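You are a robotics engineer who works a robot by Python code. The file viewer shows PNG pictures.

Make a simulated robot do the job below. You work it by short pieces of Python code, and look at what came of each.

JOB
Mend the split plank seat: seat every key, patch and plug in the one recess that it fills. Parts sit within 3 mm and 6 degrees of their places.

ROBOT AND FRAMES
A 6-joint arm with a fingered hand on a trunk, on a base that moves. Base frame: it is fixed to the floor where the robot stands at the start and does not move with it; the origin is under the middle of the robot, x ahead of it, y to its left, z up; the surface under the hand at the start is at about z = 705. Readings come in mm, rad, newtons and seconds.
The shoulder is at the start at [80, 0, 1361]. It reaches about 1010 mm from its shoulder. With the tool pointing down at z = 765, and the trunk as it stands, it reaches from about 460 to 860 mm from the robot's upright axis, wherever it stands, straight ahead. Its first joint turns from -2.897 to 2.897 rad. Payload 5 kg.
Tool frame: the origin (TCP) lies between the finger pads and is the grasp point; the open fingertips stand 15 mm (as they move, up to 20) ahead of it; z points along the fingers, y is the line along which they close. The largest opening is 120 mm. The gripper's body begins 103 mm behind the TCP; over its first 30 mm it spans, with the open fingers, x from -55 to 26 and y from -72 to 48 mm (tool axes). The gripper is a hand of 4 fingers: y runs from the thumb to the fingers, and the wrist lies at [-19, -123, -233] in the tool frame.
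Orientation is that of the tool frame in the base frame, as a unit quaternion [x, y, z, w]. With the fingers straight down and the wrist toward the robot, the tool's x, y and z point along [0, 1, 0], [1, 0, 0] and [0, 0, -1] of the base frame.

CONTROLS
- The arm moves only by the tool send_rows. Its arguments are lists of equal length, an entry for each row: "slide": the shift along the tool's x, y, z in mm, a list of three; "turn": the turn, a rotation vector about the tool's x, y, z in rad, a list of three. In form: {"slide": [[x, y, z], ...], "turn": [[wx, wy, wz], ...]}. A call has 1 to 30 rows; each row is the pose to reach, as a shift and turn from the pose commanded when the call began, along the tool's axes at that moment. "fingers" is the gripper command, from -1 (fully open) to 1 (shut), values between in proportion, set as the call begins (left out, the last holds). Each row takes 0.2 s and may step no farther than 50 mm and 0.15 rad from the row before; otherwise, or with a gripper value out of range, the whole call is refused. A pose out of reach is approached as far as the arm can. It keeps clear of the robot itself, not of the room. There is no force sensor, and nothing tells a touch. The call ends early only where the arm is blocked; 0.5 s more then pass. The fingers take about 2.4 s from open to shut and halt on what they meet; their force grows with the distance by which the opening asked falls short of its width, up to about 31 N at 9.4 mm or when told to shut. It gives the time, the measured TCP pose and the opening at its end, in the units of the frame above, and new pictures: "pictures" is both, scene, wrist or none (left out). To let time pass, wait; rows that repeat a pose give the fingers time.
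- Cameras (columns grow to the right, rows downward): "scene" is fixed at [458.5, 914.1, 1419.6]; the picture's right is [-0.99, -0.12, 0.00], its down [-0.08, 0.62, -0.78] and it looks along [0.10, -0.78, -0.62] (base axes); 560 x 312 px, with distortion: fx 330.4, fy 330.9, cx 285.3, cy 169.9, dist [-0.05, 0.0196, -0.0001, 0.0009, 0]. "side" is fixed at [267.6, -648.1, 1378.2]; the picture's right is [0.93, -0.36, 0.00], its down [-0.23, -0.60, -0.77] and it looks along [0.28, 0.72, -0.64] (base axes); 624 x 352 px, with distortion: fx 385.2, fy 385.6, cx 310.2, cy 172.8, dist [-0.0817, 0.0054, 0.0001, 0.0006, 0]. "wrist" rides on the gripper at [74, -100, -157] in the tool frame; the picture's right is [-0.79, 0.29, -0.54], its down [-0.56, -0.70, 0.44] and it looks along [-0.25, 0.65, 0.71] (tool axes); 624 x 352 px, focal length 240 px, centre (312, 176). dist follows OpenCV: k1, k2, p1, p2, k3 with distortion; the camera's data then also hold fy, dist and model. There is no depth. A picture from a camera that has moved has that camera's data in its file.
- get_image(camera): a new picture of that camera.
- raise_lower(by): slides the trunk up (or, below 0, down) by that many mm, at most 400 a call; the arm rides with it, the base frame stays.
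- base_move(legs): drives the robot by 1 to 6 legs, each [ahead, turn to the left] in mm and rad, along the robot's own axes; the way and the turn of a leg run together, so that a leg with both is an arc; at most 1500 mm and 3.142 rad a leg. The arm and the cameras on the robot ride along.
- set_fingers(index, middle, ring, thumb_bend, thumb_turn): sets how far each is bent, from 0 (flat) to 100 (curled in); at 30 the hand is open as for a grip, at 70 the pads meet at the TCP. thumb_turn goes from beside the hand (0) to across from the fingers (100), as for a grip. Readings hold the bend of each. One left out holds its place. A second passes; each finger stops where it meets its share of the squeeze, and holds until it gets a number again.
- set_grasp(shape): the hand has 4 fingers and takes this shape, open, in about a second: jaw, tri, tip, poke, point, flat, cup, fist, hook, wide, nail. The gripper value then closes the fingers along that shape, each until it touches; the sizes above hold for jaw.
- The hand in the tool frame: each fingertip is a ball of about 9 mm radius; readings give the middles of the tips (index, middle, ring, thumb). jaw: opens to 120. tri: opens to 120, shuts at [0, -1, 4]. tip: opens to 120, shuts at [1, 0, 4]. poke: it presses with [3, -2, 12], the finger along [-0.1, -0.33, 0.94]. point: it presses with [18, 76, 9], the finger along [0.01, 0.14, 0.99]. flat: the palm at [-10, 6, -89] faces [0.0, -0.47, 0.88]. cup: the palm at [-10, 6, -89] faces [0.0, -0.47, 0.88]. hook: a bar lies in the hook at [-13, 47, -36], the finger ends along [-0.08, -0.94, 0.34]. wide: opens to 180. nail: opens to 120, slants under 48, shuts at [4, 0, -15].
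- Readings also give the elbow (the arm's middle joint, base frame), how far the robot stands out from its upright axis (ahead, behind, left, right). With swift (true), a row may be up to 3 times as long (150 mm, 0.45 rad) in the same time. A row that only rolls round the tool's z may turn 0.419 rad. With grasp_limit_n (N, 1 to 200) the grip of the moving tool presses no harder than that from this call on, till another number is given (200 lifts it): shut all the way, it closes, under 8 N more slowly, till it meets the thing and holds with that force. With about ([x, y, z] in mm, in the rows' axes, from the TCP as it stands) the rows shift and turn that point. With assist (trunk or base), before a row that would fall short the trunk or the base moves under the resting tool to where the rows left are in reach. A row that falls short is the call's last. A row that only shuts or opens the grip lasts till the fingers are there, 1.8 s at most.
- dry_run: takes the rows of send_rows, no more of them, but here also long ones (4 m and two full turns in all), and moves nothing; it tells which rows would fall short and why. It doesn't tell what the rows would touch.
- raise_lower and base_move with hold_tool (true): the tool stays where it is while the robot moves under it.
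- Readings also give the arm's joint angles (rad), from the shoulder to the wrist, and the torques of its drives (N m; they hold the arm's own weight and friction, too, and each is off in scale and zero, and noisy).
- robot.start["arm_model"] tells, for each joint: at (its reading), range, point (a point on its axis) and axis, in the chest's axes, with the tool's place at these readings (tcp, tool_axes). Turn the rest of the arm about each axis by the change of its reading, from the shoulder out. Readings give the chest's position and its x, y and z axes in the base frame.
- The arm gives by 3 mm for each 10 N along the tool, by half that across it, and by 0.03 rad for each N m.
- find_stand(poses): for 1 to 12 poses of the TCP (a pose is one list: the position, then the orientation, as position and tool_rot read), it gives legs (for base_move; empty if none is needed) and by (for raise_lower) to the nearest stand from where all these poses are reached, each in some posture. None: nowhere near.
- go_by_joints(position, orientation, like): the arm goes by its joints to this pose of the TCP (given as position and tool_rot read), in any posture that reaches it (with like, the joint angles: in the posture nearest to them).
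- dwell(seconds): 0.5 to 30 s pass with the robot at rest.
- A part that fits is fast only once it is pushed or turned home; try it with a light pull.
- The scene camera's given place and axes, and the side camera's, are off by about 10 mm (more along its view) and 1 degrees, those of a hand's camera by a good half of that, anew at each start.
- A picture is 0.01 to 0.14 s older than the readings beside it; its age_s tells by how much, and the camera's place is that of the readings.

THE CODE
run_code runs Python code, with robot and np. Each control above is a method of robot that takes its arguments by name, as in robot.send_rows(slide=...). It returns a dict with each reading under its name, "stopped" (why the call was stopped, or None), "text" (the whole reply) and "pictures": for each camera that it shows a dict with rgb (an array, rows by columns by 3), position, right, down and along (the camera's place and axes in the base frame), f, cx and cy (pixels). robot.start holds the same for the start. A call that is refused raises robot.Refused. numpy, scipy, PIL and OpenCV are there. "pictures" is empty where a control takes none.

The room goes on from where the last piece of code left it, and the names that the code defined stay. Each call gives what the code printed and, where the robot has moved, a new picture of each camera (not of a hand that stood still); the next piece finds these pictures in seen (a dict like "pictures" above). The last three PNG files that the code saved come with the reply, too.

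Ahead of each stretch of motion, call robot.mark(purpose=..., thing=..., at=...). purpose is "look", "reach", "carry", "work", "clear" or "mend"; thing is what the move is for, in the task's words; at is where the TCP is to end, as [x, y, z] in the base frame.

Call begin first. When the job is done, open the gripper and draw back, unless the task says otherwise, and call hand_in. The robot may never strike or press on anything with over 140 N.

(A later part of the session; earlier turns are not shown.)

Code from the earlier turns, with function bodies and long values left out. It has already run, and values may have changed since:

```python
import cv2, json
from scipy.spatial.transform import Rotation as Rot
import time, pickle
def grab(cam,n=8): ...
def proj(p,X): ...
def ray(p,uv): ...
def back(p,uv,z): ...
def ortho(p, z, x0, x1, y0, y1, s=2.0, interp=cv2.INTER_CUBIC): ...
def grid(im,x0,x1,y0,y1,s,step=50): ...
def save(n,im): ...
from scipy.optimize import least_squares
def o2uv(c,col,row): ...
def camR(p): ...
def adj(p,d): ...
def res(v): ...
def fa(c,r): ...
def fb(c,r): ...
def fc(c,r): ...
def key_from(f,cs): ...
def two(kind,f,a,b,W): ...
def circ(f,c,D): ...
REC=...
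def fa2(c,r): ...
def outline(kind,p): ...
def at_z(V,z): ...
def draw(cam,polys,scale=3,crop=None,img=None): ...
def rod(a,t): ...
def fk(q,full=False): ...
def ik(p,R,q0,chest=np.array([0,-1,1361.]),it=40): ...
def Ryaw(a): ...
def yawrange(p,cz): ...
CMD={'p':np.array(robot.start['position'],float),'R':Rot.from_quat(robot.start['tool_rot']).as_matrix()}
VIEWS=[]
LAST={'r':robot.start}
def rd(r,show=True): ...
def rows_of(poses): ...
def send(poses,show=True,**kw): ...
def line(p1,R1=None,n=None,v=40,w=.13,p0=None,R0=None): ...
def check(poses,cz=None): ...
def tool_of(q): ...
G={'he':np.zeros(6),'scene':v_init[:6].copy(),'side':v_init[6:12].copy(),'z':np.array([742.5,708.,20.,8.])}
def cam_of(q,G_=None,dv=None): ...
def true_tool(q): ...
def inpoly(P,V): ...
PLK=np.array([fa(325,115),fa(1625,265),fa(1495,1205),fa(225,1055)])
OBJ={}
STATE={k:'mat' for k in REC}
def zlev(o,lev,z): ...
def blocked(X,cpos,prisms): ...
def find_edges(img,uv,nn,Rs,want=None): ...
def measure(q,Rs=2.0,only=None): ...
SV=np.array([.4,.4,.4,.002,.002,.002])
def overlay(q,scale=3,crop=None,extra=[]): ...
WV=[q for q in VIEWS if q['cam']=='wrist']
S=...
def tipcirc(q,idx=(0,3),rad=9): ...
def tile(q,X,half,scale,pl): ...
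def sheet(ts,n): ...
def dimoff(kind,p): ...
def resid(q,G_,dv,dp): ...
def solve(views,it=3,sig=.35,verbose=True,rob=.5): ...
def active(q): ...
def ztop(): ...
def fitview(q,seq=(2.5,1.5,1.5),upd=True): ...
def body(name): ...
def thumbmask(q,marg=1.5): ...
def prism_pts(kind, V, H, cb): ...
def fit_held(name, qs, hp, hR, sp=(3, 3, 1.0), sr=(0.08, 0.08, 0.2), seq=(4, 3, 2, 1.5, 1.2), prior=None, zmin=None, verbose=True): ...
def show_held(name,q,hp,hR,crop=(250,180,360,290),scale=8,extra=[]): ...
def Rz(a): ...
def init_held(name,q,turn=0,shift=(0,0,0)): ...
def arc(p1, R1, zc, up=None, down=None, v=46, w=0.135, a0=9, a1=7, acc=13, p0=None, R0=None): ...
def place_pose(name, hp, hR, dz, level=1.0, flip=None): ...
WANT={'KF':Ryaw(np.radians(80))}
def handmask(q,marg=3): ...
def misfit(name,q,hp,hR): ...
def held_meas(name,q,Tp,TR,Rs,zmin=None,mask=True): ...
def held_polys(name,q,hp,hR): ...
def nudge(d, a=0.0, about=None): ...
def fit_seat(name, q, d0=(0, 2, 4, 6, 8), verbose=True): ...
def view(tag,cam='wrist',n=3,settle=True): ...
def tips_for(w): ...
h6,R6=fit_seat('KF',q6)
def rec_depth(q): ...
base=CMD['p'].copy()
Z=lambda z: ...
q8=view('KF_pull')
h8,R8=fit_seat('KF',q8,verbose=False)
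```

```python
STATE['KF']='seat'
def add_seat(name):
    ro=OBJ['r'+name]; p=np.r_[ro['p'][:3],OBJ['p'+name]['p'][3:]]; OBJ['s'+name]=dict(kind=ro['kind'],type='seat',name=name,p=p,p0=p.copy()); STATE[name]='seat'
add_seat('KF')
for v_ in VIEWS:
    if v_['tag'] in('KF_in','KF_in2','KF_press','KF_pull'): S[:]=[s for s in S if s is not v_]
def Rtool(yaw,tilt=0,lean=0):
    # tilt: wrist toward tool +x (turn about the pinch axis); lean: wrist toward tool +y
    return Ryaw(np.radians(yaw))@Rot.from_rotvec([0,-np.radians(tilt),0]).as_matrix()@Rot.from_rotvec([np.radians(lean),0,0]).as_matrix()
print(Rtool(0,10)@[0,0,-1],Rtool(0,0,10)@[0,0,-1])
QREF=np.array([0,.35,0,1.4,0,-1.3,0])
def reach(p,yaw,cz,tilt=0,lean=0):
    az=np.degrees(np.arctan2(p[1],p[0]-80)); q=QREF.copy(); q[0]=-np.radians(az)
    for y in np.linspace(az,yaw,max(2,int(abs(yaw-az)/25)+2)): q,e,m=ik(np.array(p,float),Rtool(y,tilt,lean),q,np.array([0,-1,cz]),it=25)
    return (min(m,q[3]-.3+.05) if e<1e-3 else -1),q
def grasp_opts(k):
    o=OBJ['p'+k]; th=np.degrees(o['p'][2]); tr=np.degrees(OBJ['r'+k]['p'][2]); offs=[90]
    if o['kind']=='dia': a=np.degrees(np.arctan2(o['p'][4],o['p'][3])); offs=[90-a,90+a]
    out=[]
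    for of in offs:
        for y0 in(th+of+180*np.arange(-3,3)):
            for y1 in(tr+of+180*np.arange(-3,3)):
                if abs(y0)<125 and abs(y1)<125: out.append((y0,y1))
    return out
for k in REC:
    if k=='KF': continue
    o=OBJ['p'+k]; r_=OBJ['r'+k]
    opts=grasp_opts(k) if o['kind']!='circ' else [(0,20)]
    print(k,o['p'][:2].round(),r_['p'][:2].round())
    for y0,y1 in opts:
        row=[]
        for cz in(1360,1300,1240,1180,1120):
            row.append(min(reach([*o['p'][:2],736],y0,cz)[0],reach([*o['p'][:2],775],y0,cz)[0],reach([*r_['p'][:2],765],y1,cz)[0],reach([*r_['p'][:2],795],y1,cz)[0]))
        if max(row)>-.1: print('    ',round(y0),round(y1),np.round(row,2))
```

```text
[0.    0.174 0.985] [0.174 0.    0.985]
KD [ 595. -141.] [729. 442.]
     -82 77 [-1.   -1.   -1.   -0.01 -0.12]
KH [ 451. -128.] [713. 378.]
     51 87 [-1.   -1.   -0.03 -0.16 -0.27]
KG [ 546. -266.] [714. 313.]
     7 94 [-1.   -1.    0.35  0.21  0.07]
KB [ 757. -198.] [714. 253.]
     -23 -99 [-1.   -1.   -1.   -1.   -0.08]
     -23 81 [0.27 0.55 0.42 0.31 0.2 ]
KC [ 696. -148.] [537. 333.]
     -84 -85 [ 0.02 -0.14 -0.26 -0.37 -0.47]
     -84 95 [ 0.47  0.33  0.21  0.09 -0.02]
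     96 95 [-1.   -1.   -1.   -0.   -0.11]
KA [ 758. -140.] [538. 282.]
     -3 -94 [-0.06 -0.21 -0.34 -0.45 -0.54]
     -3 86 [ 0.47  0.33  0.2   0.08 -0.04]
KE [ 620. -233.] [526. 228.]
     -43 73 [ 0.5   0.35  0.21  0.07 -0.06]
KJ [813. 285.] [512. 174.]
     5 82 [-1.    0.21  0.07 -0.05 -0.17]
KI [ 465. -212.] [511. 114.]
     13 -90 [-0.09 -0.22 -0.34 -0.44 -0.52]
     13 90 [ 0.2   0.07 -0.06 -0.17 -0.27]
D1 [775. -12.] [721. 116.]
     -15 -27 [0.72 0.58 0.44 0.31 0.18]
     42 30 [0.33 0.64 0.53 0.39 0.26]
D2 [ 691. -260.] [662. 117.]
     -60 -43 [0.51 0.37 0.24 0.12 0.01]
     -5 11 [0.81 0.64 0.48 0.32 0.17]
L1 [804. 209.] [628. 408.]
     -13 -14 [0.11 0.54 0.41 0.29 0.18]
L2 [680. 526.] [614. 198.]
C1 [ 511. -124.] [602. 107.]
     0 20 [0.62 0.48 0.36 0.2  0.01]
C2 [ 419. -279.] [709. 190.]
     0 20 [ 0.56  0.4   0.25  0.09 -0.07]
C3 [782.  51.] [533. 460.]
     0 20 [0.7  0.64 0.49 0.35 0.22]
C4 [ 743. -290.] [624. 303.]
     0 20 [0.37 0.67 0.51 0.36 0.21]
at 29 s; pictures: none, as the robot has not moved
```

```python
for k,opts in dict(KD=[(-82,77),(98,77)],KH=[(51,87)],KG=[(7,94)],KJ=[(5,82)],L2=[(91,0),(-89,0)],KC=[(96,95),(-84,-85)]).items():
    o=OBJ['p'+k]; r_=OBJ['r'+k]
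    for y0,y1 in opts:
        for tl in(-10,0,8,15,22):
            a=[min(reach([*o['p'][:2],736],y0,cz,tl)[0],reach([*o['p'][:2],775],y0,cz,tl)[0]) for cz in(1360,1320,1280,1240,1200,1160)]
            b=[min(reach([*r_['p'][:2],765],y1,cz,tl)[0],reach([*r_['p'][:2],795],y1,cz,tl)[0]) for cz in(1360,1320,1280,1240,1200,1160)]
            if max(a)>0 and max(b)>0: print(k,y0,y1,'tilt',tl,np.round(a,2),np.round(b,2))
```

```text
KD -82 77 tilt 0 [ 0.38  0.29  0.2   0.12  0.03 -0.04] [-1.   -1.   -1.   -1.    0.25  0.4 ]
KD -82 77 tilt 8 [ 0.29  0.21  0.12  0.04 -0.03 -0.1 ] [-1.   -1.    0.2   0.42  0.55  0.64]
KD -82 77 tilt 15 [ 0.23  0.15  0.07 -0.01 -0.08 -0.14] [-1.    0.24  0.47  0.6   0.7   0.67]
KD -82 77 tilt 22 [ 0.19  0.1   0.03 -0.05 -0.11 -0.18] [0.14 0.45 0.61 0.73 0.79 0.71]
KD 98 77 tilt 0 [ 0.12  0.01 -0.08 -0.16 -0.24 -0.31] [-1.   -1.   -1.   -1.    0.25  0.4 ]
KD 98 77 tilt 8 [ 0.14  0.04 -0.04 -0.12 -0.19 -0.26] [-1.   -1.    0.2   0.42  0.55  0.64]
KD 98 77 tilt 15 [ 0.17  0.09  0.   -0.07 -0.14 -0.2 ] [-1.    0.24  0.47  0.6   0.7   0.67]
KD 98 77 tilt 22 [ 0.22  0.14  0.06 -0.02 -0.08 -0.14] [0.14 0.45 0.61 0.73 0.79 0.71]
KH 51 87 tilt -10 [ 0.13  0.05 -0.04 -0.12 -0.2  -0.27] [-1.   -1.   -1.   -1.   -1.    0.05]
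KH 51 87 tilt 0 [ 0.24  0.15  0.06 -0.03 -0.12 -0.2 ] [-1.   -1.    0.09  0.37  0.51  0.44]
KH 51 87 tilt 8 [ 0.34  0.25  0.15  0.06 -0.04 -0.13] [-1.    0.33  0.52  0.62  0.53  0.45]
KH 51 87 tilt 15 [ 0.45  0.35  0.25  0.15  0.05 -0.05] [0.36 0.56 0.7  0.65 0.57 0.49]
KH 51 87 tilt 22 [0.56 0.45 0.36 0.26 0.16 0.04] [0.55 0.71 0.81 0.71 0.62 0.54]
KG 7 94 tilt -10 [0.56 0.47 0.38 0.29 0.2  0.12] [-1.   -1.   -1.   -1.   -1.    0.13]
KG 7 94 tilt 0 [0.65 0.55 0.45 0.35 0.26 0.16] [-1.   -1.    0.21  0.42  0.38  0.3 ]
KG 7 94 tilt 8 [0.74 0.63 0.52 0.42 0.31 0.21] [0.02 0.41 0.57 0.48 0.4  0.33]
KG 7 94 tilt 15 [0.82 0.71 0.6  0.49 0.38 0.27] [0.45 0.63 0.61 0.52 0.44 0.37]
KG 7 94 tilt 22 [0.8  0.7  0.62 0.54 0.45 0.34] [0.64 0.76 0.67 0.58 0.5  0.42]
KJ 5 82 tilt -10 [-1.   -0.32  0.48  0.63  0.74  0.72] [ 0.25  0.16  0.08 -0.   -0.08 -0.15]
KJ 5 82 tilt 0 [-1.    0.03  0.4   0.57  0.68  0.69] [ 0.34  0.25  0.16  0.07 -0.01 -0.09]
KJ 5 82 tilt 8 [-1.   -1.    0.27  0.48  0.61  0.67] [ 0.44  0.35  0.25  0.15  0.06 -0.03]
KJ 5 82 tilt 15 [-1.   -1.   -1.    0.35  0.51  0.61] [0.54 0.44 0.34 0.24 0.14 0.03]
KJ 5 82 tilt 22 [-1.   -1.   -1.    0.07  0.36  0.5 ] [0.63 0.54 0.45 0.34 0.23 0.12]
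L2 91 0 tilt 8 [-1.   -1.   -1.   -1.    0.02  0.31] [0.68 0.58 0.48 0.38 0.28 0.18]
L2 91 0 tilt 15 [-1.   -1.   -1.    0.25  0.44  0.56] [0.64 0.54 0.45 0.36 0.26 0.17]
L2 91 0 tilt 22 [-1.   -1.   -0.37  0.49  0.62  0.72] [0.6  0.51 0.43 0.34 0.26 0.17]
KC 96 95 tilt 0 [-1.   -1.   -1.   -1.    0.04 -0.04] [0.47 0.38 0.29 0.21 0.13 0.05]
KC 96 95 tilt 8 [-1.   -1.    0.22  0.12  0.04 -0.04] [0.55 0.45 0.36 0.27 0.19 0.11]
KC 96 95 tilt 15 [-1.    0.32  0.22  0.14  0.06 -0.  ] [0.63 0.54 0.44 0.35 0.25 0.17]
KC 96 95 tilt 22 [0.27 0.34 0.25 0.18 0.1  0.04] [0.73 0.63 0.53 0.43 0.34 0.24]
KC -84 -85 tilt -10 [0.59 0.5  0.41 0.32 0.24 0.16] [ 0.06 -0.04 -0.12 -0.2  -0.27 -0.33]
KC -84 -85 tilt 0 [0.49 0.4  0.31 0.23 0.15 0.08] [ 0.02 -0.09 -0.18 -0.26 -0.34 -0.4 ]
KC -84 -85 tilt 8 [0.44 0.34 0.25 0.17 0.1  0.03] [ 0.02 -0.1  -0.2  -0.29 -0.37 -0.45]
at 29 s; pictures: none, as the robot has not moved
```

```python
NAME=dict(KA='short slim key',KB='smallest key',KC='long slim key',KD='broadest key',KE='second longest key',KF='slim key',KG='broad key',KH='short broad key',KI='longest key',KJ='middling slim key',D1='small diamond patch',D2='large diamond patch',L1='small boat patch',L2='large boat patch',C1='smallest plug',C2='second plug',C3='third plug',C4='largest plug')
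PIN=np.array([1.0,0,4.3]); J={}
def fing(w): return float(np.clip(1-w/58.,-1,1))
def gwidth(k):
    o=OBJ['p'+k]; L,W,w=o['p'][3:]
    return dict(key=w+1,dia=L*W/np.hypot(L,W),lens=W,circ=L)[o['kind']]
def locate(q,seq=(2.5,1.5,1.2),skip=(),verbose=True):
    q.setdefault('dv',np.zeros(6)); Z6=np.zeros(6)
    for Rs in seq:
        measure(q,Rs); q['M']=[(n,r) for n,r in q['M'] if n not in skip]
        if not q['M']: print('no landmarks'); return
        w=np.concatenate([r[:,7] for n,r in q['M']])
        def f(x):
            e=resid(q,G,x,Z6); return np.r_[w*np.sign(e)*np.sqrt(np.log1p((e/(.35*Rs))**2))*Rs,x/(SV*[1.5,1.5,1.5,1,1,1])]
        s=least_squares(f,q['dv'],x_scale=[1,1,1,.004,.004,.004],max_nfev=8); q['dv']=s.x
    e=resid(q,G,q['dv'],Z6); q['sd']=np.sqrt(np.diag(np.linalg.inv(s.jac.T@s.jac)))
    if verbose: print('  cam',q['tag'],'n',len(e),'rms',round(float(np.median(np.abs(e))*1.48),2),'dv',q['dv'][:3].round(2),'sd',q['sd'][:3].round(2),'true-cmd',(true_tool(q)[0]-CMD['p']).round(2),np.degrees(Rot.from_matrix(true_tool(q)[1]@CMD['R'].T).as_rotvec()).round(2))
def addview(q,seq=(1.5,1.5)):
    S.append(q)
    for Rs in seq: measure(q,Rs); solve(S,1,verbose=False)
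def objfit(q,n):
    M=q['M']; r=[m for m in M if m[0]==n]
    if not r: return 0,9
    q['M']=r; e=resid(q,G,q['dv'],np.zeros(6)); q['M']=M; return len(e),float(np.median(np.abs(e))*1.48)
def grasp_pose(k):
    j=J[k]; o=OBJ['p'+k]; yaw=j['yaw']
    if o['kind']!='circ': yaw=j['yaw']+np.degrees(o['p'][2]-j['th'])
    R=Rtool(yaw,j['tilt'],j['lean']); return np.r_[o['p'][:2],ztop()-j['deep']]-R@PIN,R
def go(P,**kw):
    c=check(P)
    if c[0]<.015 or len(P)>30: raise RuntimeError(f'path {len(P)} {c}')
    return send(P,show=False,**kw)
def reach_to(k,yaw,yaw1,tilt=0,lean=0,extra=15,above=27,deep=3.2,zc=792):
    o=OBJ['p'+k]
    if o['kind']!='circ':
        y0,y1=min(grasp_opts(k),key=lambda y:abs(y[0]-yaw)+abs(y[1]-yaw1)); assert abs(y0-yaw)<10,(y0,y1); yaw,yaw1=y0,y1
    J[k]=dict(yaw=yaw,th=o['p'][2],tilt=tilt,lean=lean,deep=deep,open=gwidth(k)+extra); WANT[k]=Rtool(yaw1,tilt,lean)
    pg,Rg=grasp_pose(k); robot.mark(purpose='reach',thing=NAME[k],at=pg.tolist())
    go(arc(pg+[0,0,above],Rg,zc,up=CMD['p'][2]+12,down=pg[2]+above+4,a0=10,a1=8),fingers=fing(J[k]['open']))
    q=view(k+'_pre'); locate(q,skip=('p'+k,)); measure(q,2.5); n,e=objfit(q,'p'+k); old=o['p'].copy(); print('  part edges',n,round(e,2))
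    J[k]['pre']=q; J[k]['ok']=n>25 and e<1.0
    if J[k]['ok']: addview(q,(2,1.5,1.5)); print('  part',o['p'].round(2),'change',(o['p']-old).round(2),objfit(q,'p'+k))
    save('a.png',overlay(q,5,(170,110,420,340),tipcirc(q)))
    return q
def grip(k,force=12):
    j=J[k]; pg,Rg=grasp_pose(k); off=true_tool(j['pre'])[0]-CMD['p']; pc=pg-off; p0=CMD['p']
    go([(np.r_[pc[:2],p0[2]-7],Rg),(pc+[0,0,9],Rg),(pc+[0,0,2.5],Rg),(pc,Rg)])
    r=send([(pc,Rg)],fingers=1,grasp_limit_n=force,show=False); STATE[k]='hand'
    q=view(k+'_shut'); hp,hR=init_held(k,q); q['held']=(k,hp,hR); locate(q); hp,hR=init_held(k,q); z0=hp.copy()
    print('  width',r['width'],'expected',round(gwidth(k),1),'tips',r['fingertips'][0],r['fingertips'][3],'on mat',z0.round(2))
    kind=OBJ['p'+k]['kind']; tips=np.array(r['fingertips']); sk=np.arctan2(tips[0,0]-tips[3,0],tips[0,1]-tips[3,1])
    h0,R0=(hp,hR) if kind=='circ' else init_held(k,q,sk*.7)
    hp,hR=fit_held(k,[q],h0,R0,sp=(3,3,.3),sr=(.06,.06,.2 if kind!='circ' else .001))
    # its lowest edge stands on the mat
    _,V,H=body(k); p,R=true_tool(q); low=((at_z(V,0)@(R@hR).T)[:,2]).min(); lift=min(-low,.8)*.7; j['hz']=z0+R.T@[0,0,lift]
    j.update(hp=hp,hR=hR,shut=q); save('b.png',show_held(k,q,hp,hR,(235,175,365,305),7))
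def refit(k,qs,seq=(3,2,1.5,1.2),init=None):
    j=J[k]; kind=OBJ['p'+k]['kind']; hp,hR=(j['hp'],j['hR']) if init is None else init
    return fit_held(k,qs,hp,hR,sp=(2.5,2.5,.15),sr=(.06,.06,.15 if kind!='circ' else .001),seq=seq,prior=(j['hz'],hR))
def carry(k,dz=17,up=762,zc=794,force=None):
    j=J[k]; pp,Rp=place_pose(k,j['hp'],j['hR'],dz,level=.6)
    robot.mark(purpose='carry',thing=NAME[k],at=(pp-[0,0,dz+3]).tolist())
    go(arc(pp,Rp,zc,up=up,down=pp[2]+2,a0=8,a1=8))
    q=view(k+'_hover'); q['held']=(k,j['hp'],j['hR']); locate(q); j['hp'],j['hR']=refit(k,[q]); q['held']=(k,j['hp'],j['hR'])
    addview(q); j['hp'],j['hR']=refit(k,[q],(1.5,1.2)); j['hover']=j['last']=q; misfit(k,q,j['hp'],j['hR']); print('  width',LAST['r']['width'],'rec',OBJ['r'+k]['p'].round(2),objfit(q,'r'+k))
    save('c.png',show_held(k,q,j['hp'],j['hR'],(235,175,365,305),7))
reach_to('KI',13,90)
```

```text
cam KI_pre n 299 rms 0.34 dv [ 0.69 -0.11  0.3 ] sd [0.09 0.13 0.19] true-cmd [ 0.79  0.2  -0.36] [ 0.14 -0.1  -0.1 ]
  part edges 76 0.66
  part [ 464.87 -212.32   -1.35   83.48   33.06   14.1 ] change [-0.15 -0.11 -0.   -0.1  -0.07 -0.06] (73, 0.5517134780770803)
at 33 s; pictures: scene, wrist, side, a.png
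```

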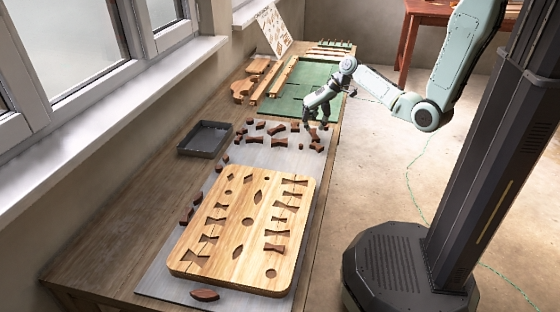

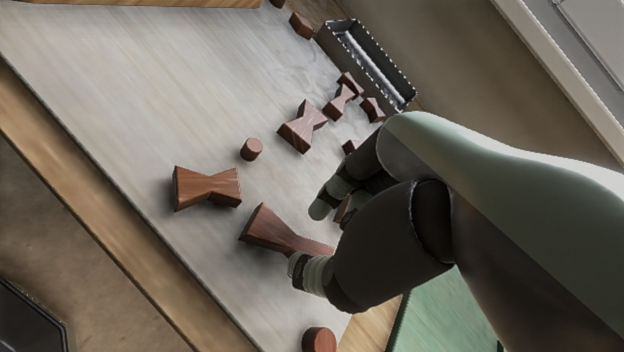

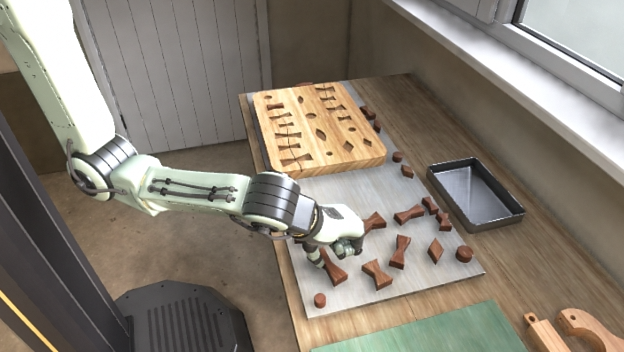

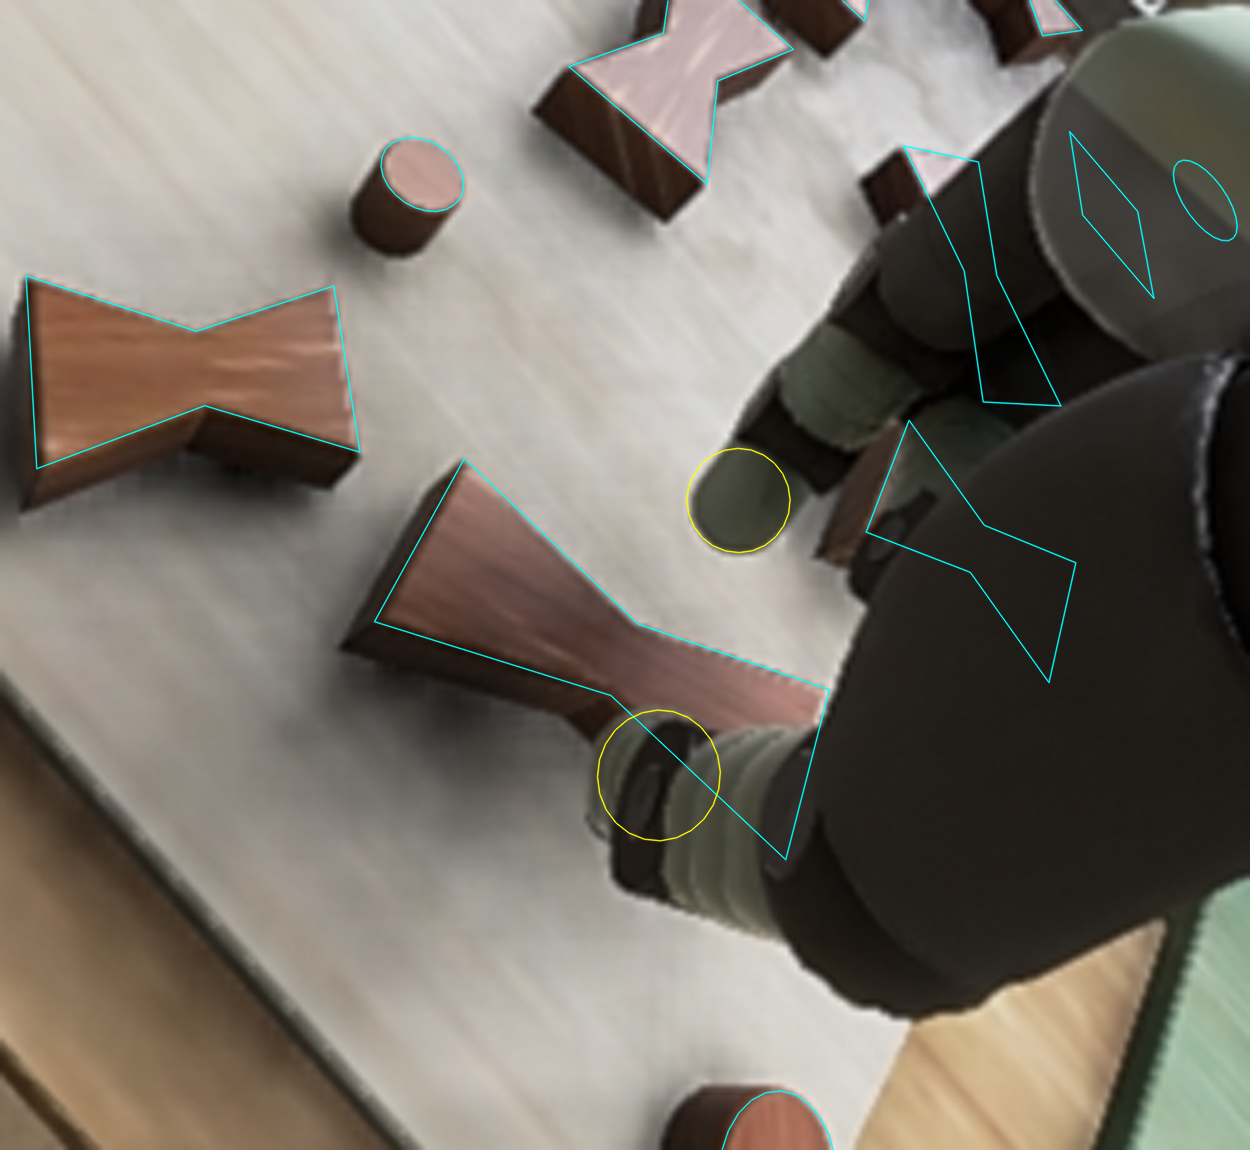

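```python
grip('KI')
if LAST['r']['width']>gwidth('KI')-7: carry('KI')
```

```text
cam KI_shut n 310 rms 0.34 dv [0.04 1.02 0.91] sd [0.07 0.16 0.17] true-cmd [ 0.57  0.31 -0.18] [-0.02 -0.09 -0.03]
  width 12.8 expected 15.1 tips [1.8, 12.9, 4.7] [0.2, -16.2, 2.5] on mat [ 0.5   0.32 19.49]
held [ 0.382 -2.413 19.544] tilt/turn deg [  1.43   3.52 176.3 ] sd [0.121 0.241 0.279] [0.944 0.577 0.308] n 138 rms 0.34
  cam KI_hover n 243 rms 0.18 dv [ 0.13  0.23 -0.35] sd [0.08 0.11 0.18] true-cmd [ 0.79 -0.56  1.42] [-0.28  0.03 -0.14]
held [ 0.717 -1.445 18.965] tilt/turn deg [  1.34  -3.78 176.59] sd [0.124 0.151 0.147] [0.585 0.514 0.329] n 140 rms 0.22
held [ 0.728 -1.366 18.957] tilt/turn deg [  1.35  -4.12 176.58] sd [0.124 0.155 0.147] [0.595 0.517 0.333] n 140 rms 0.21
part - recess [ 0.51  0.37 19.11] turn deg -0.38 lean deg (x,y) [-0.9 -5.9]
  width 11.3 rec [511.35 113.37  -0.01  83.94  33.81  14.79] (22, 0.10712495013909436)
at 39 s; pictures: scene, wrist, side, b.png, c.png
```

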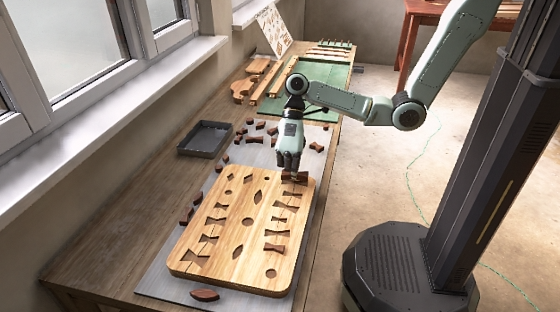

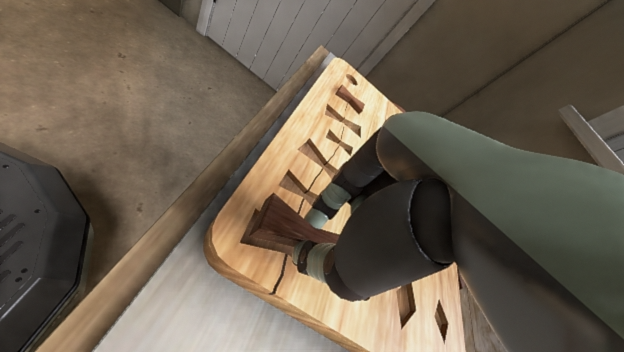

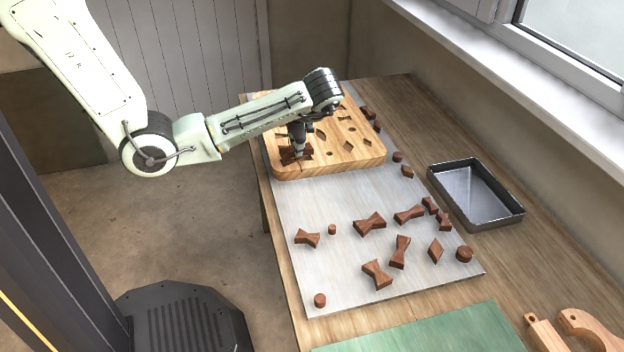

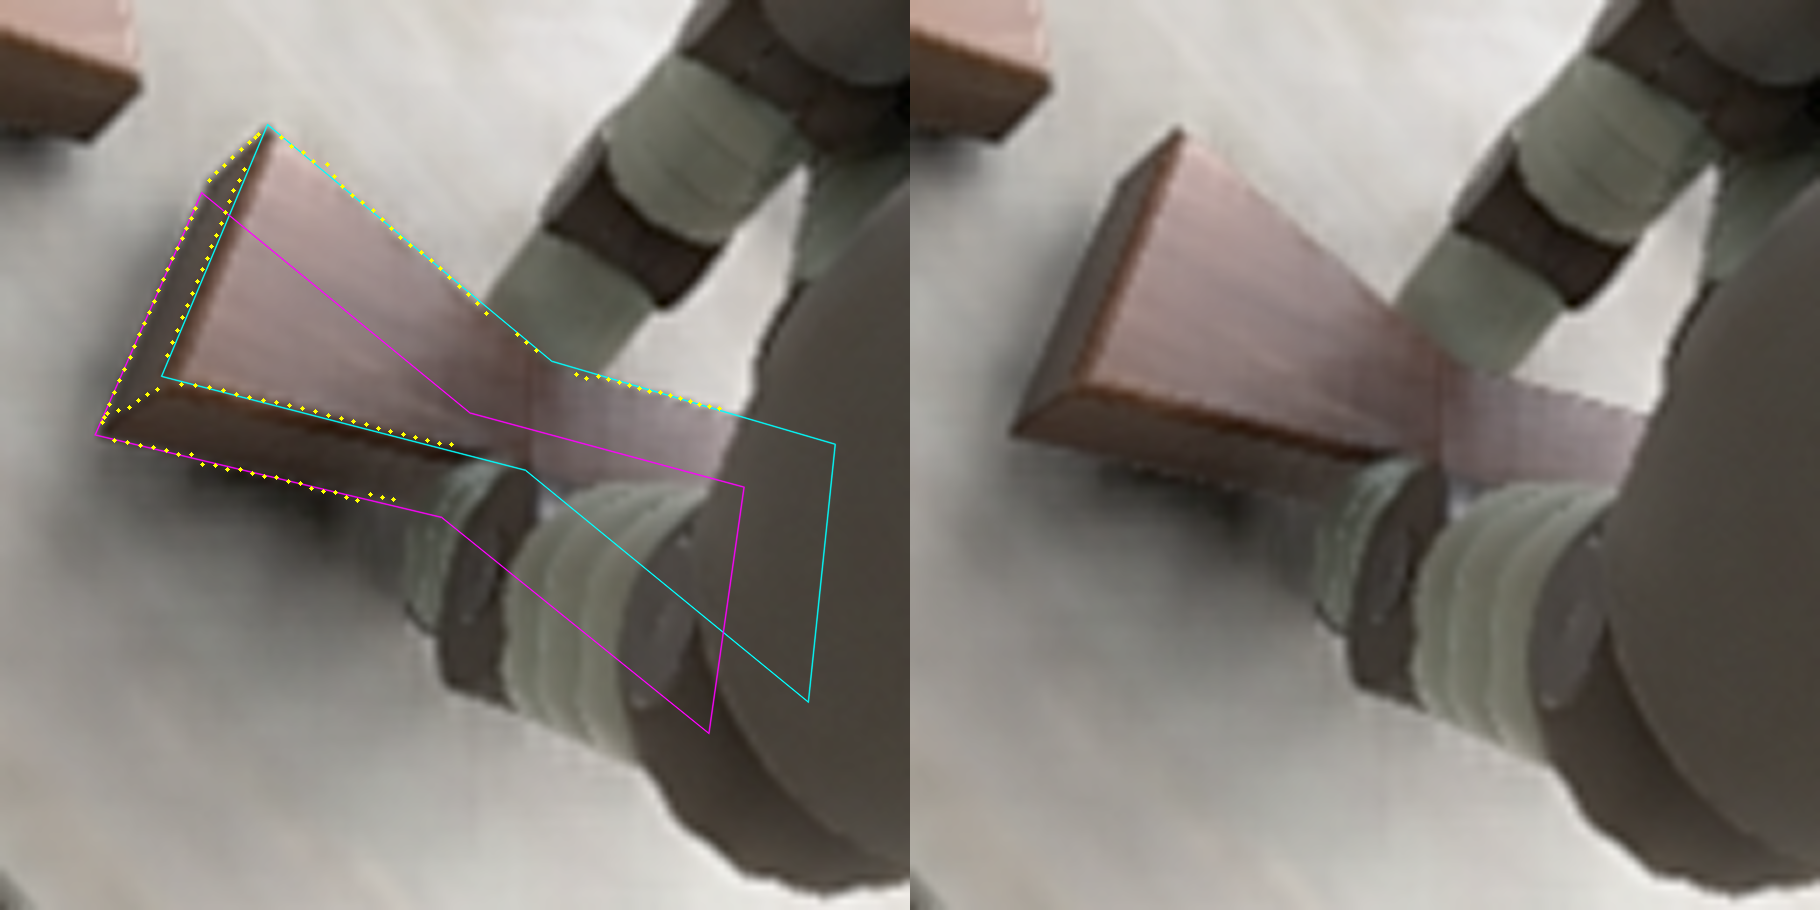

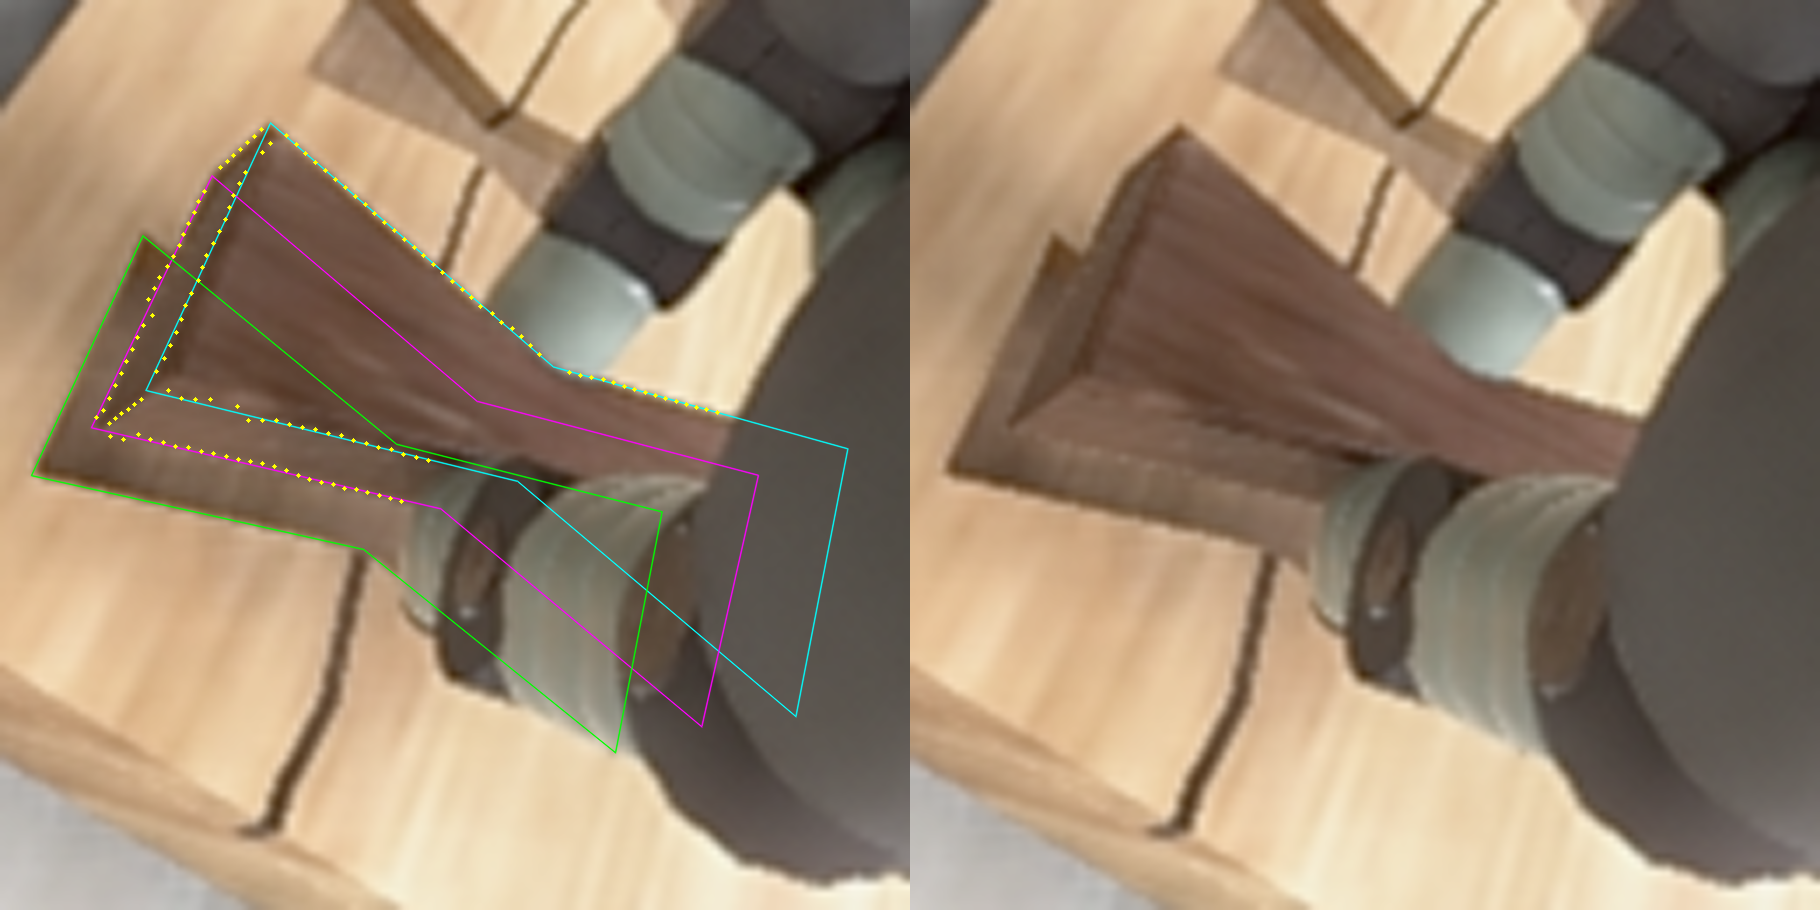

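```python
def g(q,gm=.65): return 255*(np.clip(q['rgb'],0,255)/255)**gm
v1=[v for v in VIEWS if v['tag']=='KF_open' and v['cam']=='wrist'][0]; v2=J['KI']['pre']; v3=J['KI']['shut']
def pp_(n,q,zs=(0,18.6)): return [(at_z(outline(OBJ[n]['kind'],OBJ[n]['p']),G['z'][1]+z),(0,255,255)) for z in zs]
ims=[draw(cam_of(v1),[],12,(205,122,285,202),g(v1)),draw(cam_of(v2),[],12,(168,145,248,225),g(v2)),draw(cam_of(WV[3]),[],12,(35,272,115,352),g(WV[3])),draw(cam_of(v3),[],12,(240,185,320,265),g(v3))]
save('a.png',sheet(ims,2))
# profiles across the near top edges, as height on the side face
def profile(q,n,i):
    o=OBJ[n]; V=outline(o['kind'],o['p']); a,b=V[i],V[(i+1)%len(V)]; zs=np.arange(-4,27,.25)
    u=proj(cam_of(q),np.array([[np.r_[a+(b-a)*t,G['z'][1]+z] for t in np.linspace(.25,.75,25)] for z in zs])).astype(np.float32)
    return zs,cv2.remap(q['rgb'].astype(np.float32),u[...,0],u[...,1],cv2.INTER_CUBIC).mean(1)
out=[]
for q in (WV[3],v1,v2,v3):
    c=cam_of(q)
    for n in('pKH','pKD','pKG'):
        V=outline('key',OBJ[n]['p'])
        for i in range(6):
            a,b=V[i],V[(i+1)%6]; e=b-a; no=np.array([e[1],-e[0]])/np.linalg.norm(e); d=c['position']-np.r_[(a+b)/2,727]; u=proj(c,np.r_[(a+b)/2,727]).astype(int)
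            if d[:2]@no/d[2]>.4 and 8<u[0]<600 and 8<u[1]<335 and not handmask(q,8)[u[1],u[0]]:
                zs,pr=profile(q,n,i); im=np.full((200,31*16,3),255,np.uint8)
                for z in(0,5,10,15,18,20,22): cv2.line(im,(int((z+4)*16),0),(int((z+4)*16),199),(200,200,200),1)
                for ch,col in enumerate(((255,0,0),(0,160,0),(0,0,255))): cv2.polylines(im,[np.c_[(zs+4)*16,199-pr[:,ch]].astype(np.int32)],False,col,1)
                cv2.putText(im,f"{q['tag']} {n} {i} tan {d[:2]@no/d[2]:.2f}",(3,14),0,.5,(0,0,0),1); out.append(im)
save('b.png',sheet(out[:18],3))
```

```text
at 39 s; pictures: a.png, b.png
```

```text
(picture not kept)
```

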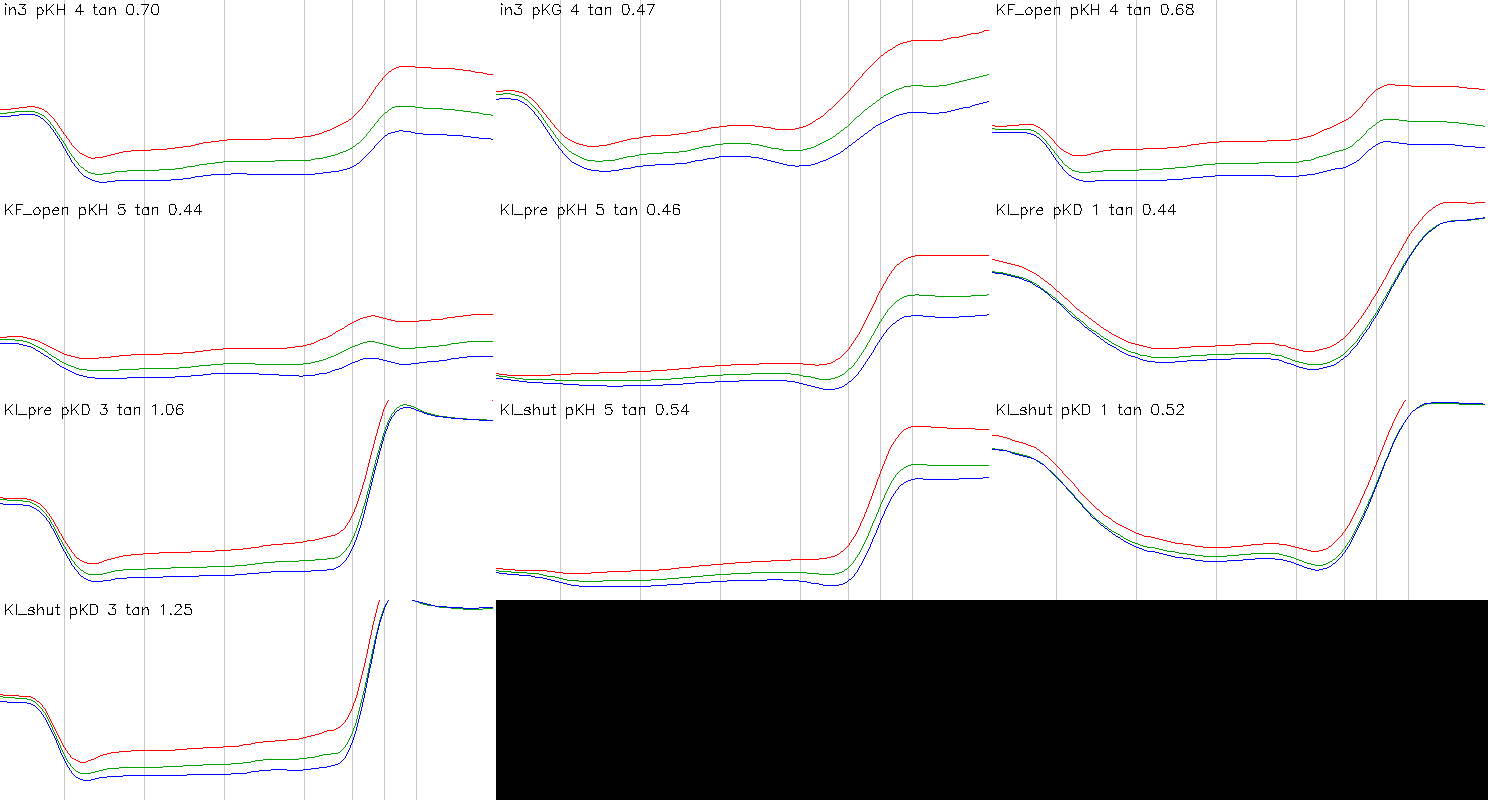

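```python
BEV=1.0
def measure(q,Rs=2.0,only=None):
    c=cam_of(q); act=active(q); z=G['z']; mask=handmask(q); img=q['rgb'].astype(np.float32); Hh,Ww=mask.shape; M=[]
    pr={n:(outline(OBJ[n]['kind'],OBJ[n]['p']),zlev(OBJ[n],1,z),zlev(OBJ[n],0,z)-.5) for n in act if OBJ[n]['type']!='rec'}
    for n in act:
        if only and n not in only: continue
        o=OBJ[n]; V=outline(o['kind'],o['p']); Vn=np.roll(V,-1,0); smooth=o['kind'] in('circ','lens'); rec=o['type']=='rec'
        X0=np.r_[V.mean(0),z[0]]; dep=(X0-c['position'])@c['along']
        if dep<60 or np.linalg.norm(X0-c['position'])>(1300 if q['cam']!='wrist' else 560): continue
        u0=proj(c,X0)
        if not(-60<u0[0]<Ww+60 and -60<u0[1]<Hh+60): continue
        rows=[]
        for lev in((0,) if rec else(0,1)):
            zz=zlev(o,lev,z); U=proj(c,at_z(V,zz)); Un=np.roll(U,-1,0); U2=proj(c,at_z(V,zlev(o,1-lev,z)))
            for i in range(len(V)):
                e=Vn[i]-V[i]; no=np.array([e[1],-e[0]])/np.linalg.norm(e); tn=(c['position'][:2]-(V[i]+Vn[i])/2)@no/(c['position'][2]-zz); facing=tn>0
                if lev==1 and not facing: continue
                l=np.linalg.norm(Un[i]-U[i])
                if smooth:
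                    if o['kind']=='lens' and i%10 in(0,9): continue
                    ts=np.array([.5] if l<5 else [.25,.75]); w0=min(1,l/2.5)**.5
                else:
                    if l<6: continue
                    k=max(1,int((l-5)/2.5)+1); ts=(np.arange(k)-(k-1)/2)*2.5/l+.5; w0=1
                d=(Un[i]-U[i])/l; nn=np.array([d[1],-d[0]])
                if nn@(proj(c,np.r_[V[i]+no,zz])-U[i])<0: nn=-nn
                side=abs(nn@(U2[i]-U[i])); ins=dz=0
                if rec: w,want=(.6 if not facing and side<3 else 1),1
                elif lev==0 and facing:
                    if side<3.5: continue
                    w,want,ins=.4,-1,BEV
                elif lev==1:
                    w,want=(.6 if side>2.5 else .3),0
                    if o['type']=='seat': ins=-z[5]*.7
                else:
                    w,want=1,0
                    if tn<-1: ins=BEV
                    else: dz=-BEV
                P=V[i]+ts[:,None]*e; u=proj(c,at_z(P-no*ins,zz+dz)); one=np.ones(len(ts))
                rows.append(np.c_[i*one,ts,lev*one,u,np.outer(one,nn),w*w0*one,want*one,at_z(P+no*.4,zz),ins*one,dz*one])
        if not rows: continue
        r=np.concatenate(rows); u=r[:,3:5]; ok=(u[:,0]>4)&(u[:,0]<Ww-5)&(u[:,1]>4)&(u[:,1]<Hh-5); r=r[ok]
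        if not len(r): continue
        r=r[mask[np.round(r[:,4]).astype(int),np.round(r[:,3]).astype(int)]==0]
        if not len(r): continue
        prs=list(pr.values())+([(PLK,z[1],z[0])] if o['type']=='part' else [])
        r=r[~blocked(r[:,9:12],c['position'],prs)]
        if not len(r): continue
        s,m,ci,co=find_edges(img,r[:,3:5],r[:,5:7],Rs,r[:,8]); ok=m>5
        w=r[:,7]*np.minimum(1,m/18)*(1 if q['cam']=='wrist' else .5)
        r2=np.c_[r[:,:3],r[:,3:5]+s[:,None]*r[:,5:7],r[:,5:7],w,r[:,12:14]][ok]
        if len(r2)>=3: M.append((n,r2))
    q['M']=M; return M
def resid(q,G_,dv,dp):
    c=cam_of(q,G_,dv); Xs=[]
    for n,r in q['M']:
        o=OBJ[n]; V=outline(o['kind'],o['p']+dp); i=r[:,0].astype(int); e=V[(i+1)%len(V)]-V[i]; P=V[i]+e*r[:,1,None]
        ins=r[:,8]+(r[:,2]*G_['z'][4] if o['type']=='part' else 0)
        P=P-(ins/np.hypot(e[:,0],e[:,1]))[:,None]*np.c_[e[:,1],-e[:,0]]
        Xs.append(np.c_[P,np.where(r[:,2]==0,zlev(o,0,G_['z']),zlev(o,1,G_['z']))+r[:,9]])
    r=np.concatenate([r for n,r in q['M']]); return ((proj(c,np.concatenate(Xs))-r[:,3:5])*r[:,5:7]).sum(1)
def prism_pts(kind,V,H,cb):
    out=[]; Vn=np.roll(V,-1,0); E=Vn-V; Ln=np.linalg.norm(E,axis=1); No=np.c_[E[:,1],-E[:,0]]/Ln[:,None]; tn=((cb[:2]-(V+Vn)/2)*No).sum(1)/(cb[2]-H); fac=tn>0; smooth=kind in('circ','lens')
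    for i in range(len(V)):
        k=max(1,int(round(Ln[i]/1.5))); ts=(np.arange(k)+.5)/k
        for t in ts:
            if not smooth and min(t,1-t)*Ln[i]<1.8: continue
            if kind=='lens' and ((i%10==0 and t*Ln[i]<2.5) or (i%10==9 and (1-t)*Ln[i]<2.5)): continue
            P=V[i]+E[i]*t; T=np.r_[E[i]/Ln[i],0]
            if fac[i]:
                if smooth or min(t,1-t)*Ln[i]>3: out.append((*(P-No[i]*BEV),H,*T,*No[i],0,.4,1))
                out.append((*P,0,*T,*No[i],0,1,2))
            elif tn[i]<-1: out.append((*(P-No[i]*BEV),H,*T,*No[i],0,1,0))
            else: out.append((*P,H-BEV,*T,*No[i],0,1,0))
        sil=fac[i]!=fac[i-1]; sharp=not smooth or (kind=='lens' and i%10==0); convex=E[i-1][0]*E[i][1]-E[i-1][1]*E[i][0]>0
        if (sil and convex) or (fac[i] and fac[i-1] and sharp):
            nb=No[i]+No[i-1]; nb/=np.linalg.norm(nb); P=V[i]
            if sil and kind=='circ':
                r=np.linalg.norm(P); a0=np.arctan2(cb[1],cb[0]); da=np.arccos(r/np.linalg.norm(cb[:2])); P=min([r*np.array([np.cos(a0+s*da),np.sin(a0+s*da)]) for s in(1,-1)],key=lambda x:np.linalg.norm(x-V[i])); nb=P/r
            for z in np.arange(2.5,H-3,1.7): out.append((*P,z,0,0,1,*nb,0,1 if sil else .4,3 if sil else 4))
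    return np.array(out)
def _held_meas(name,q,Tp,TR,Rs,zmin=None,mask=True):
    kind,V,H=body(name); c=cam_of(q); cb=TR.T@(c['position']-Tp); a=prism_pts(kind,V,H,cb)
    a=a[~blocked(a[:,:3]+a[:,6:9]*.3,cb,[(V,0,H-BEV)])]; X=a[:,:3]@TR.T+Tp
    if zmin is not None: k=X[:,2]>zmin; a=a[k]; X=X[k]
    u=proj(c,X); d=proj(c,X+a[:,3:6]@TR.T*.1)-u; d/=np.linalg.norm(d,axis=1)[:,None]; nn=np.c_[d[:,1],-d[:,0]]
    nn*=np.sign(((proj(c,X+a[:,6:9]@TR.T*.1)-u)*nn).sum(1))[:,None]
    ok=(u[:,0]>4)&(u[:,0]<q['rgb'].shape[1]-5)&(u[:,1]>4)&(u[:,1]<q['rgb'].shape[0]-5)
    sw=np.abs(((proj(c,X+TR[:,2]*H)-u)*nn).sum(1)); w=a[:,9].copy(); w[(a[:,10]==1)&(sw<2.5)]=0; w[(a[:,10]==2)&(sw<2.5)]*=.5; ok&=w>0
    if mask:
        m,K=thumbmask(q) if q['cam']=='wrist' else (handmask(q),1)
        ok&=m[np.clip(((u[:,1]+.5)*K).astype(int),0,m.shape[0]-1),np.clip(((u[:,0]+.5)*K).astype(int),0,m.shape[1]-1)]==0
    a,u,nn,w=a[ok],u[ok],nn[ok],w[ok]
    if not len(a): return np.zeros((0,9))
    s,m,ci,co=find_edges(q['rgb'].astype(np.float32),u,nn,Rs,np.where(a[:,10]==1,-1,0))
    ok=(m>2.5)&(ci[:,0]>ci[:,1]*1.06+1); w=w*np.minimum(1,m/10)
    return np.c_[a[:,:3],u+s[:,None]*nn,nn,w,a[:,10]][ok]
t=time.time(); G['z'][2]=18.3
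for Rs in(1.5,1.5,1.3):
    for v_ in S: measure(v_,Rs)
    solve(S,2,verbose=Rs<1.4)
print(time.time()-t)
for k in REC: print(k,OBJ['r'+k]['p'],OBJ['p'+k]['p'],OBJ['r'+k]['p'][3:]-OBJ['p'+k]['p'][3:])
print(OBJ['sKF']['p'])
j=J['KI']; q=j['shut']; locate(q); z0,R0=init_held('KI',q,np.radians(3)); print(z0)
hs,Rs_=fit_held('KI',[q],z0,R0,sp=(3,3,.3),sr=(.06,.06,.2)); save('b.png',show_held('KI',q,hs,Rs_,(235,175,365,305),7))
j['hz']=z0-[0,0,.4]; q=j['hover']
for sr in(.06,.025):
    h,R=fit_held('KI',[q],hs,Rs_,sp=(2.5,2.5,.15),sr=(sr,sr,.15),seq=(2,1.5,1.2),prior=(j['hz'],Rs_)); misfit('KI',q,h,R)
save('c.png',show_held('KI',q,h,R,(235,175,365,305),7))
```

```text
[('in3si', 384, 0.21), ('in1wr', 705, 0.17), ('in2wr', 640, 0.16), ('in3wr', 670, 0.21), ('KF_openwr', 646, 0.22), ('KF_shutwr', 609, 0.22), ('KF_waywr', 300, 0.14), ('KF_hoverwr', 158, 0.13), ('KF_rimwr', 154, 0.12), ('KF_relwr', 159, 0.15), ('KI_prewr', 392, 0.28), ('KI_hoverwr', 239, 0.14)]
he [ 1.057 -7.279  7.148 -0.013 -0.005 -0.006] sd [0.331 0.333 0.302 0.001 0.001 0.001] 
z [748.027 717.073  18.454   8.278   0.295  -0.095] sd [0.315 0.357 0.121 0.391 0.055 0.042] 
scene [  7.319   0.555 -14.044   0.011   0.011  -0.004] side [-5.787 -0.788  6.503 -0.007 -0.005  0.002]
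6.1456122398376465
KD [728.965 441.485  -0.23   63.29   41.403  17.698] [ 595.13  -140.734    0.126   63.458   41.668   17.893] [-0.167 -0.265 -0.195]
KH [712.735 377.627  -0.049  47.886  32.417  14.188] [ 450.444 -127.802   -0.683   47.989   32.705   14.336] [-0.103 -0.289 -0.148]
KG [713.939 312.741   0.065  55.766  35.384  14.558] [ 545.811 -265.767   -1.46    55.966   35.64    14.738] [-0.2   -0.256 -0.181]
KB [713.953 251.883  -0.158  39.652  27.861  12.26 ] [ 755.963 -197.71    -1.982   39.885   28.238   12.565] [-0.233 -0.376 -0.305]
KF [537.178 387.572  -0.11   51.454  22.549   9.971] [ 517.612 -169.668   -0.193   51.632   22.694    9.995] [-0.177 -0.144 -0.024]
KC [537.109 332.305   0.079  68.015  28.204  12.712] [ 695.35  -147.874    0.105   68.376   28.351   12.776] [-0.361 -0.147 -0.064]
KA [538.447 281.911  -0.077  44.072  21.068   9.477] [ 757.15  -140.51    -1.686   44.183   21.313    9.668] [-0.111 -0.246 -0.191]
KE [526.264 227.84   -0.302  76.092  30.826  13.732] [ 619.754 -233.093   -2.32    76.34    30.912   13.779] [-0.248 -0.085 -0.047]
KJ [512.228 174.092  -0.14   59.934  25.723  11.262] [811.828 285.472  -1.507  60.137  25.93   11.429] [-0.203 -0.207 -0.167]
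KI [511.295 113.649  -0.006  83.688  33.707  14.727] [ 464.673 -212.187   -1.345   83.967   34.042   15.002] [-0.28  -0.335 -0.275]
D1 [720.524 115.2    -1.548  45.747  24.42    0.   ] [773.791 -11.469  -1.383  46.162  24.643   0.   ] [-0.415 -0.223  0.   ]
D2 [662.302 116.615  -1.848  61.136  31.672   0.   ] [ 690.49  -259.827   -2.131   61.532   31.868    0.   ] [-0.396 -0.196  0.   ]
L1 [627.788 407.375  -1.817  51.34   19.877   0.   ] [801.767 204.606  -1.784  51.611  20.052   0.   ] [-0.271 -0.175  0.   ]
L2 [614.309 197.447  -1.583  71.033  24.111   0.   ] [680.335 525.464  -3.138  71.354  24.337   0.   ] [-0.32  -0.226  0.   ]
C1 [601.945 106.569   0.     17.287  18.      0.   ] [ 510.547 -124.516   -0.      17.715   17.       0.   ] [-0.428  1.     0.   ]
C2 [708.999 189.243   0.     22.427  23.      0.   ] [ 418.879 -278.928    0.      22.831   22.       0.   ] [-0.405  1.     0.   ]
C3 [533.427 460.204   0.     27.732  28.      0.   ] [781.638  50.546   0.     27.865  27.      0.   ] [-0.133  1.     0.   ]
C4 [624.057 302.163  -0.     33.135  34.      0.   ] [ 742.788 -289.746   -0.      33.296   33.       0.   ] [-0.161  1.     0.   ]
[536.963 388.405  -0.109  51.63   22.812  10.177]
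  cam KI_shut n 332 rms 0.27 dv [0.08 0.5  0.38] sd [0.07 0.14 0.15] true-cmd [ -47.96 -327.93  -48.13] [ -2.33   0.7  -73.2 ]
[ 0.641  0.694 19.774]
held [ 0.235 -1.468 19.943] tilt/turn deg [  0.3    1.95 175.91] sd [0.114 0.213 0.277] [0.695 0.521 0.257] n 142 rms 0.24
held [ 0.422 -0.462 19.423] tilt/turn deg [  0.33  -5.6  176.03] sd [0.139 0.161 0.149] [0.731 0.592 0.363] n 120 rms 0.26
part - recess [ 0.96  1.06 18.76] turn deg 0.21 lean deg (x,y) [ 0.  -7.4]
held [ 0.418 -0.978 19.478] tilt/turn deg [  0.49  -2.89 176.28] sd [0.119 0.195 0.148] [0.842 0.511 0.312] n 130 rms 0.28
part - recess [ 0.92  0.55 18.69] turn deg -0.03 lean deg (x,y) [ 0.1 -4.7]
at 39 s; pictures: b.png, c.png
```

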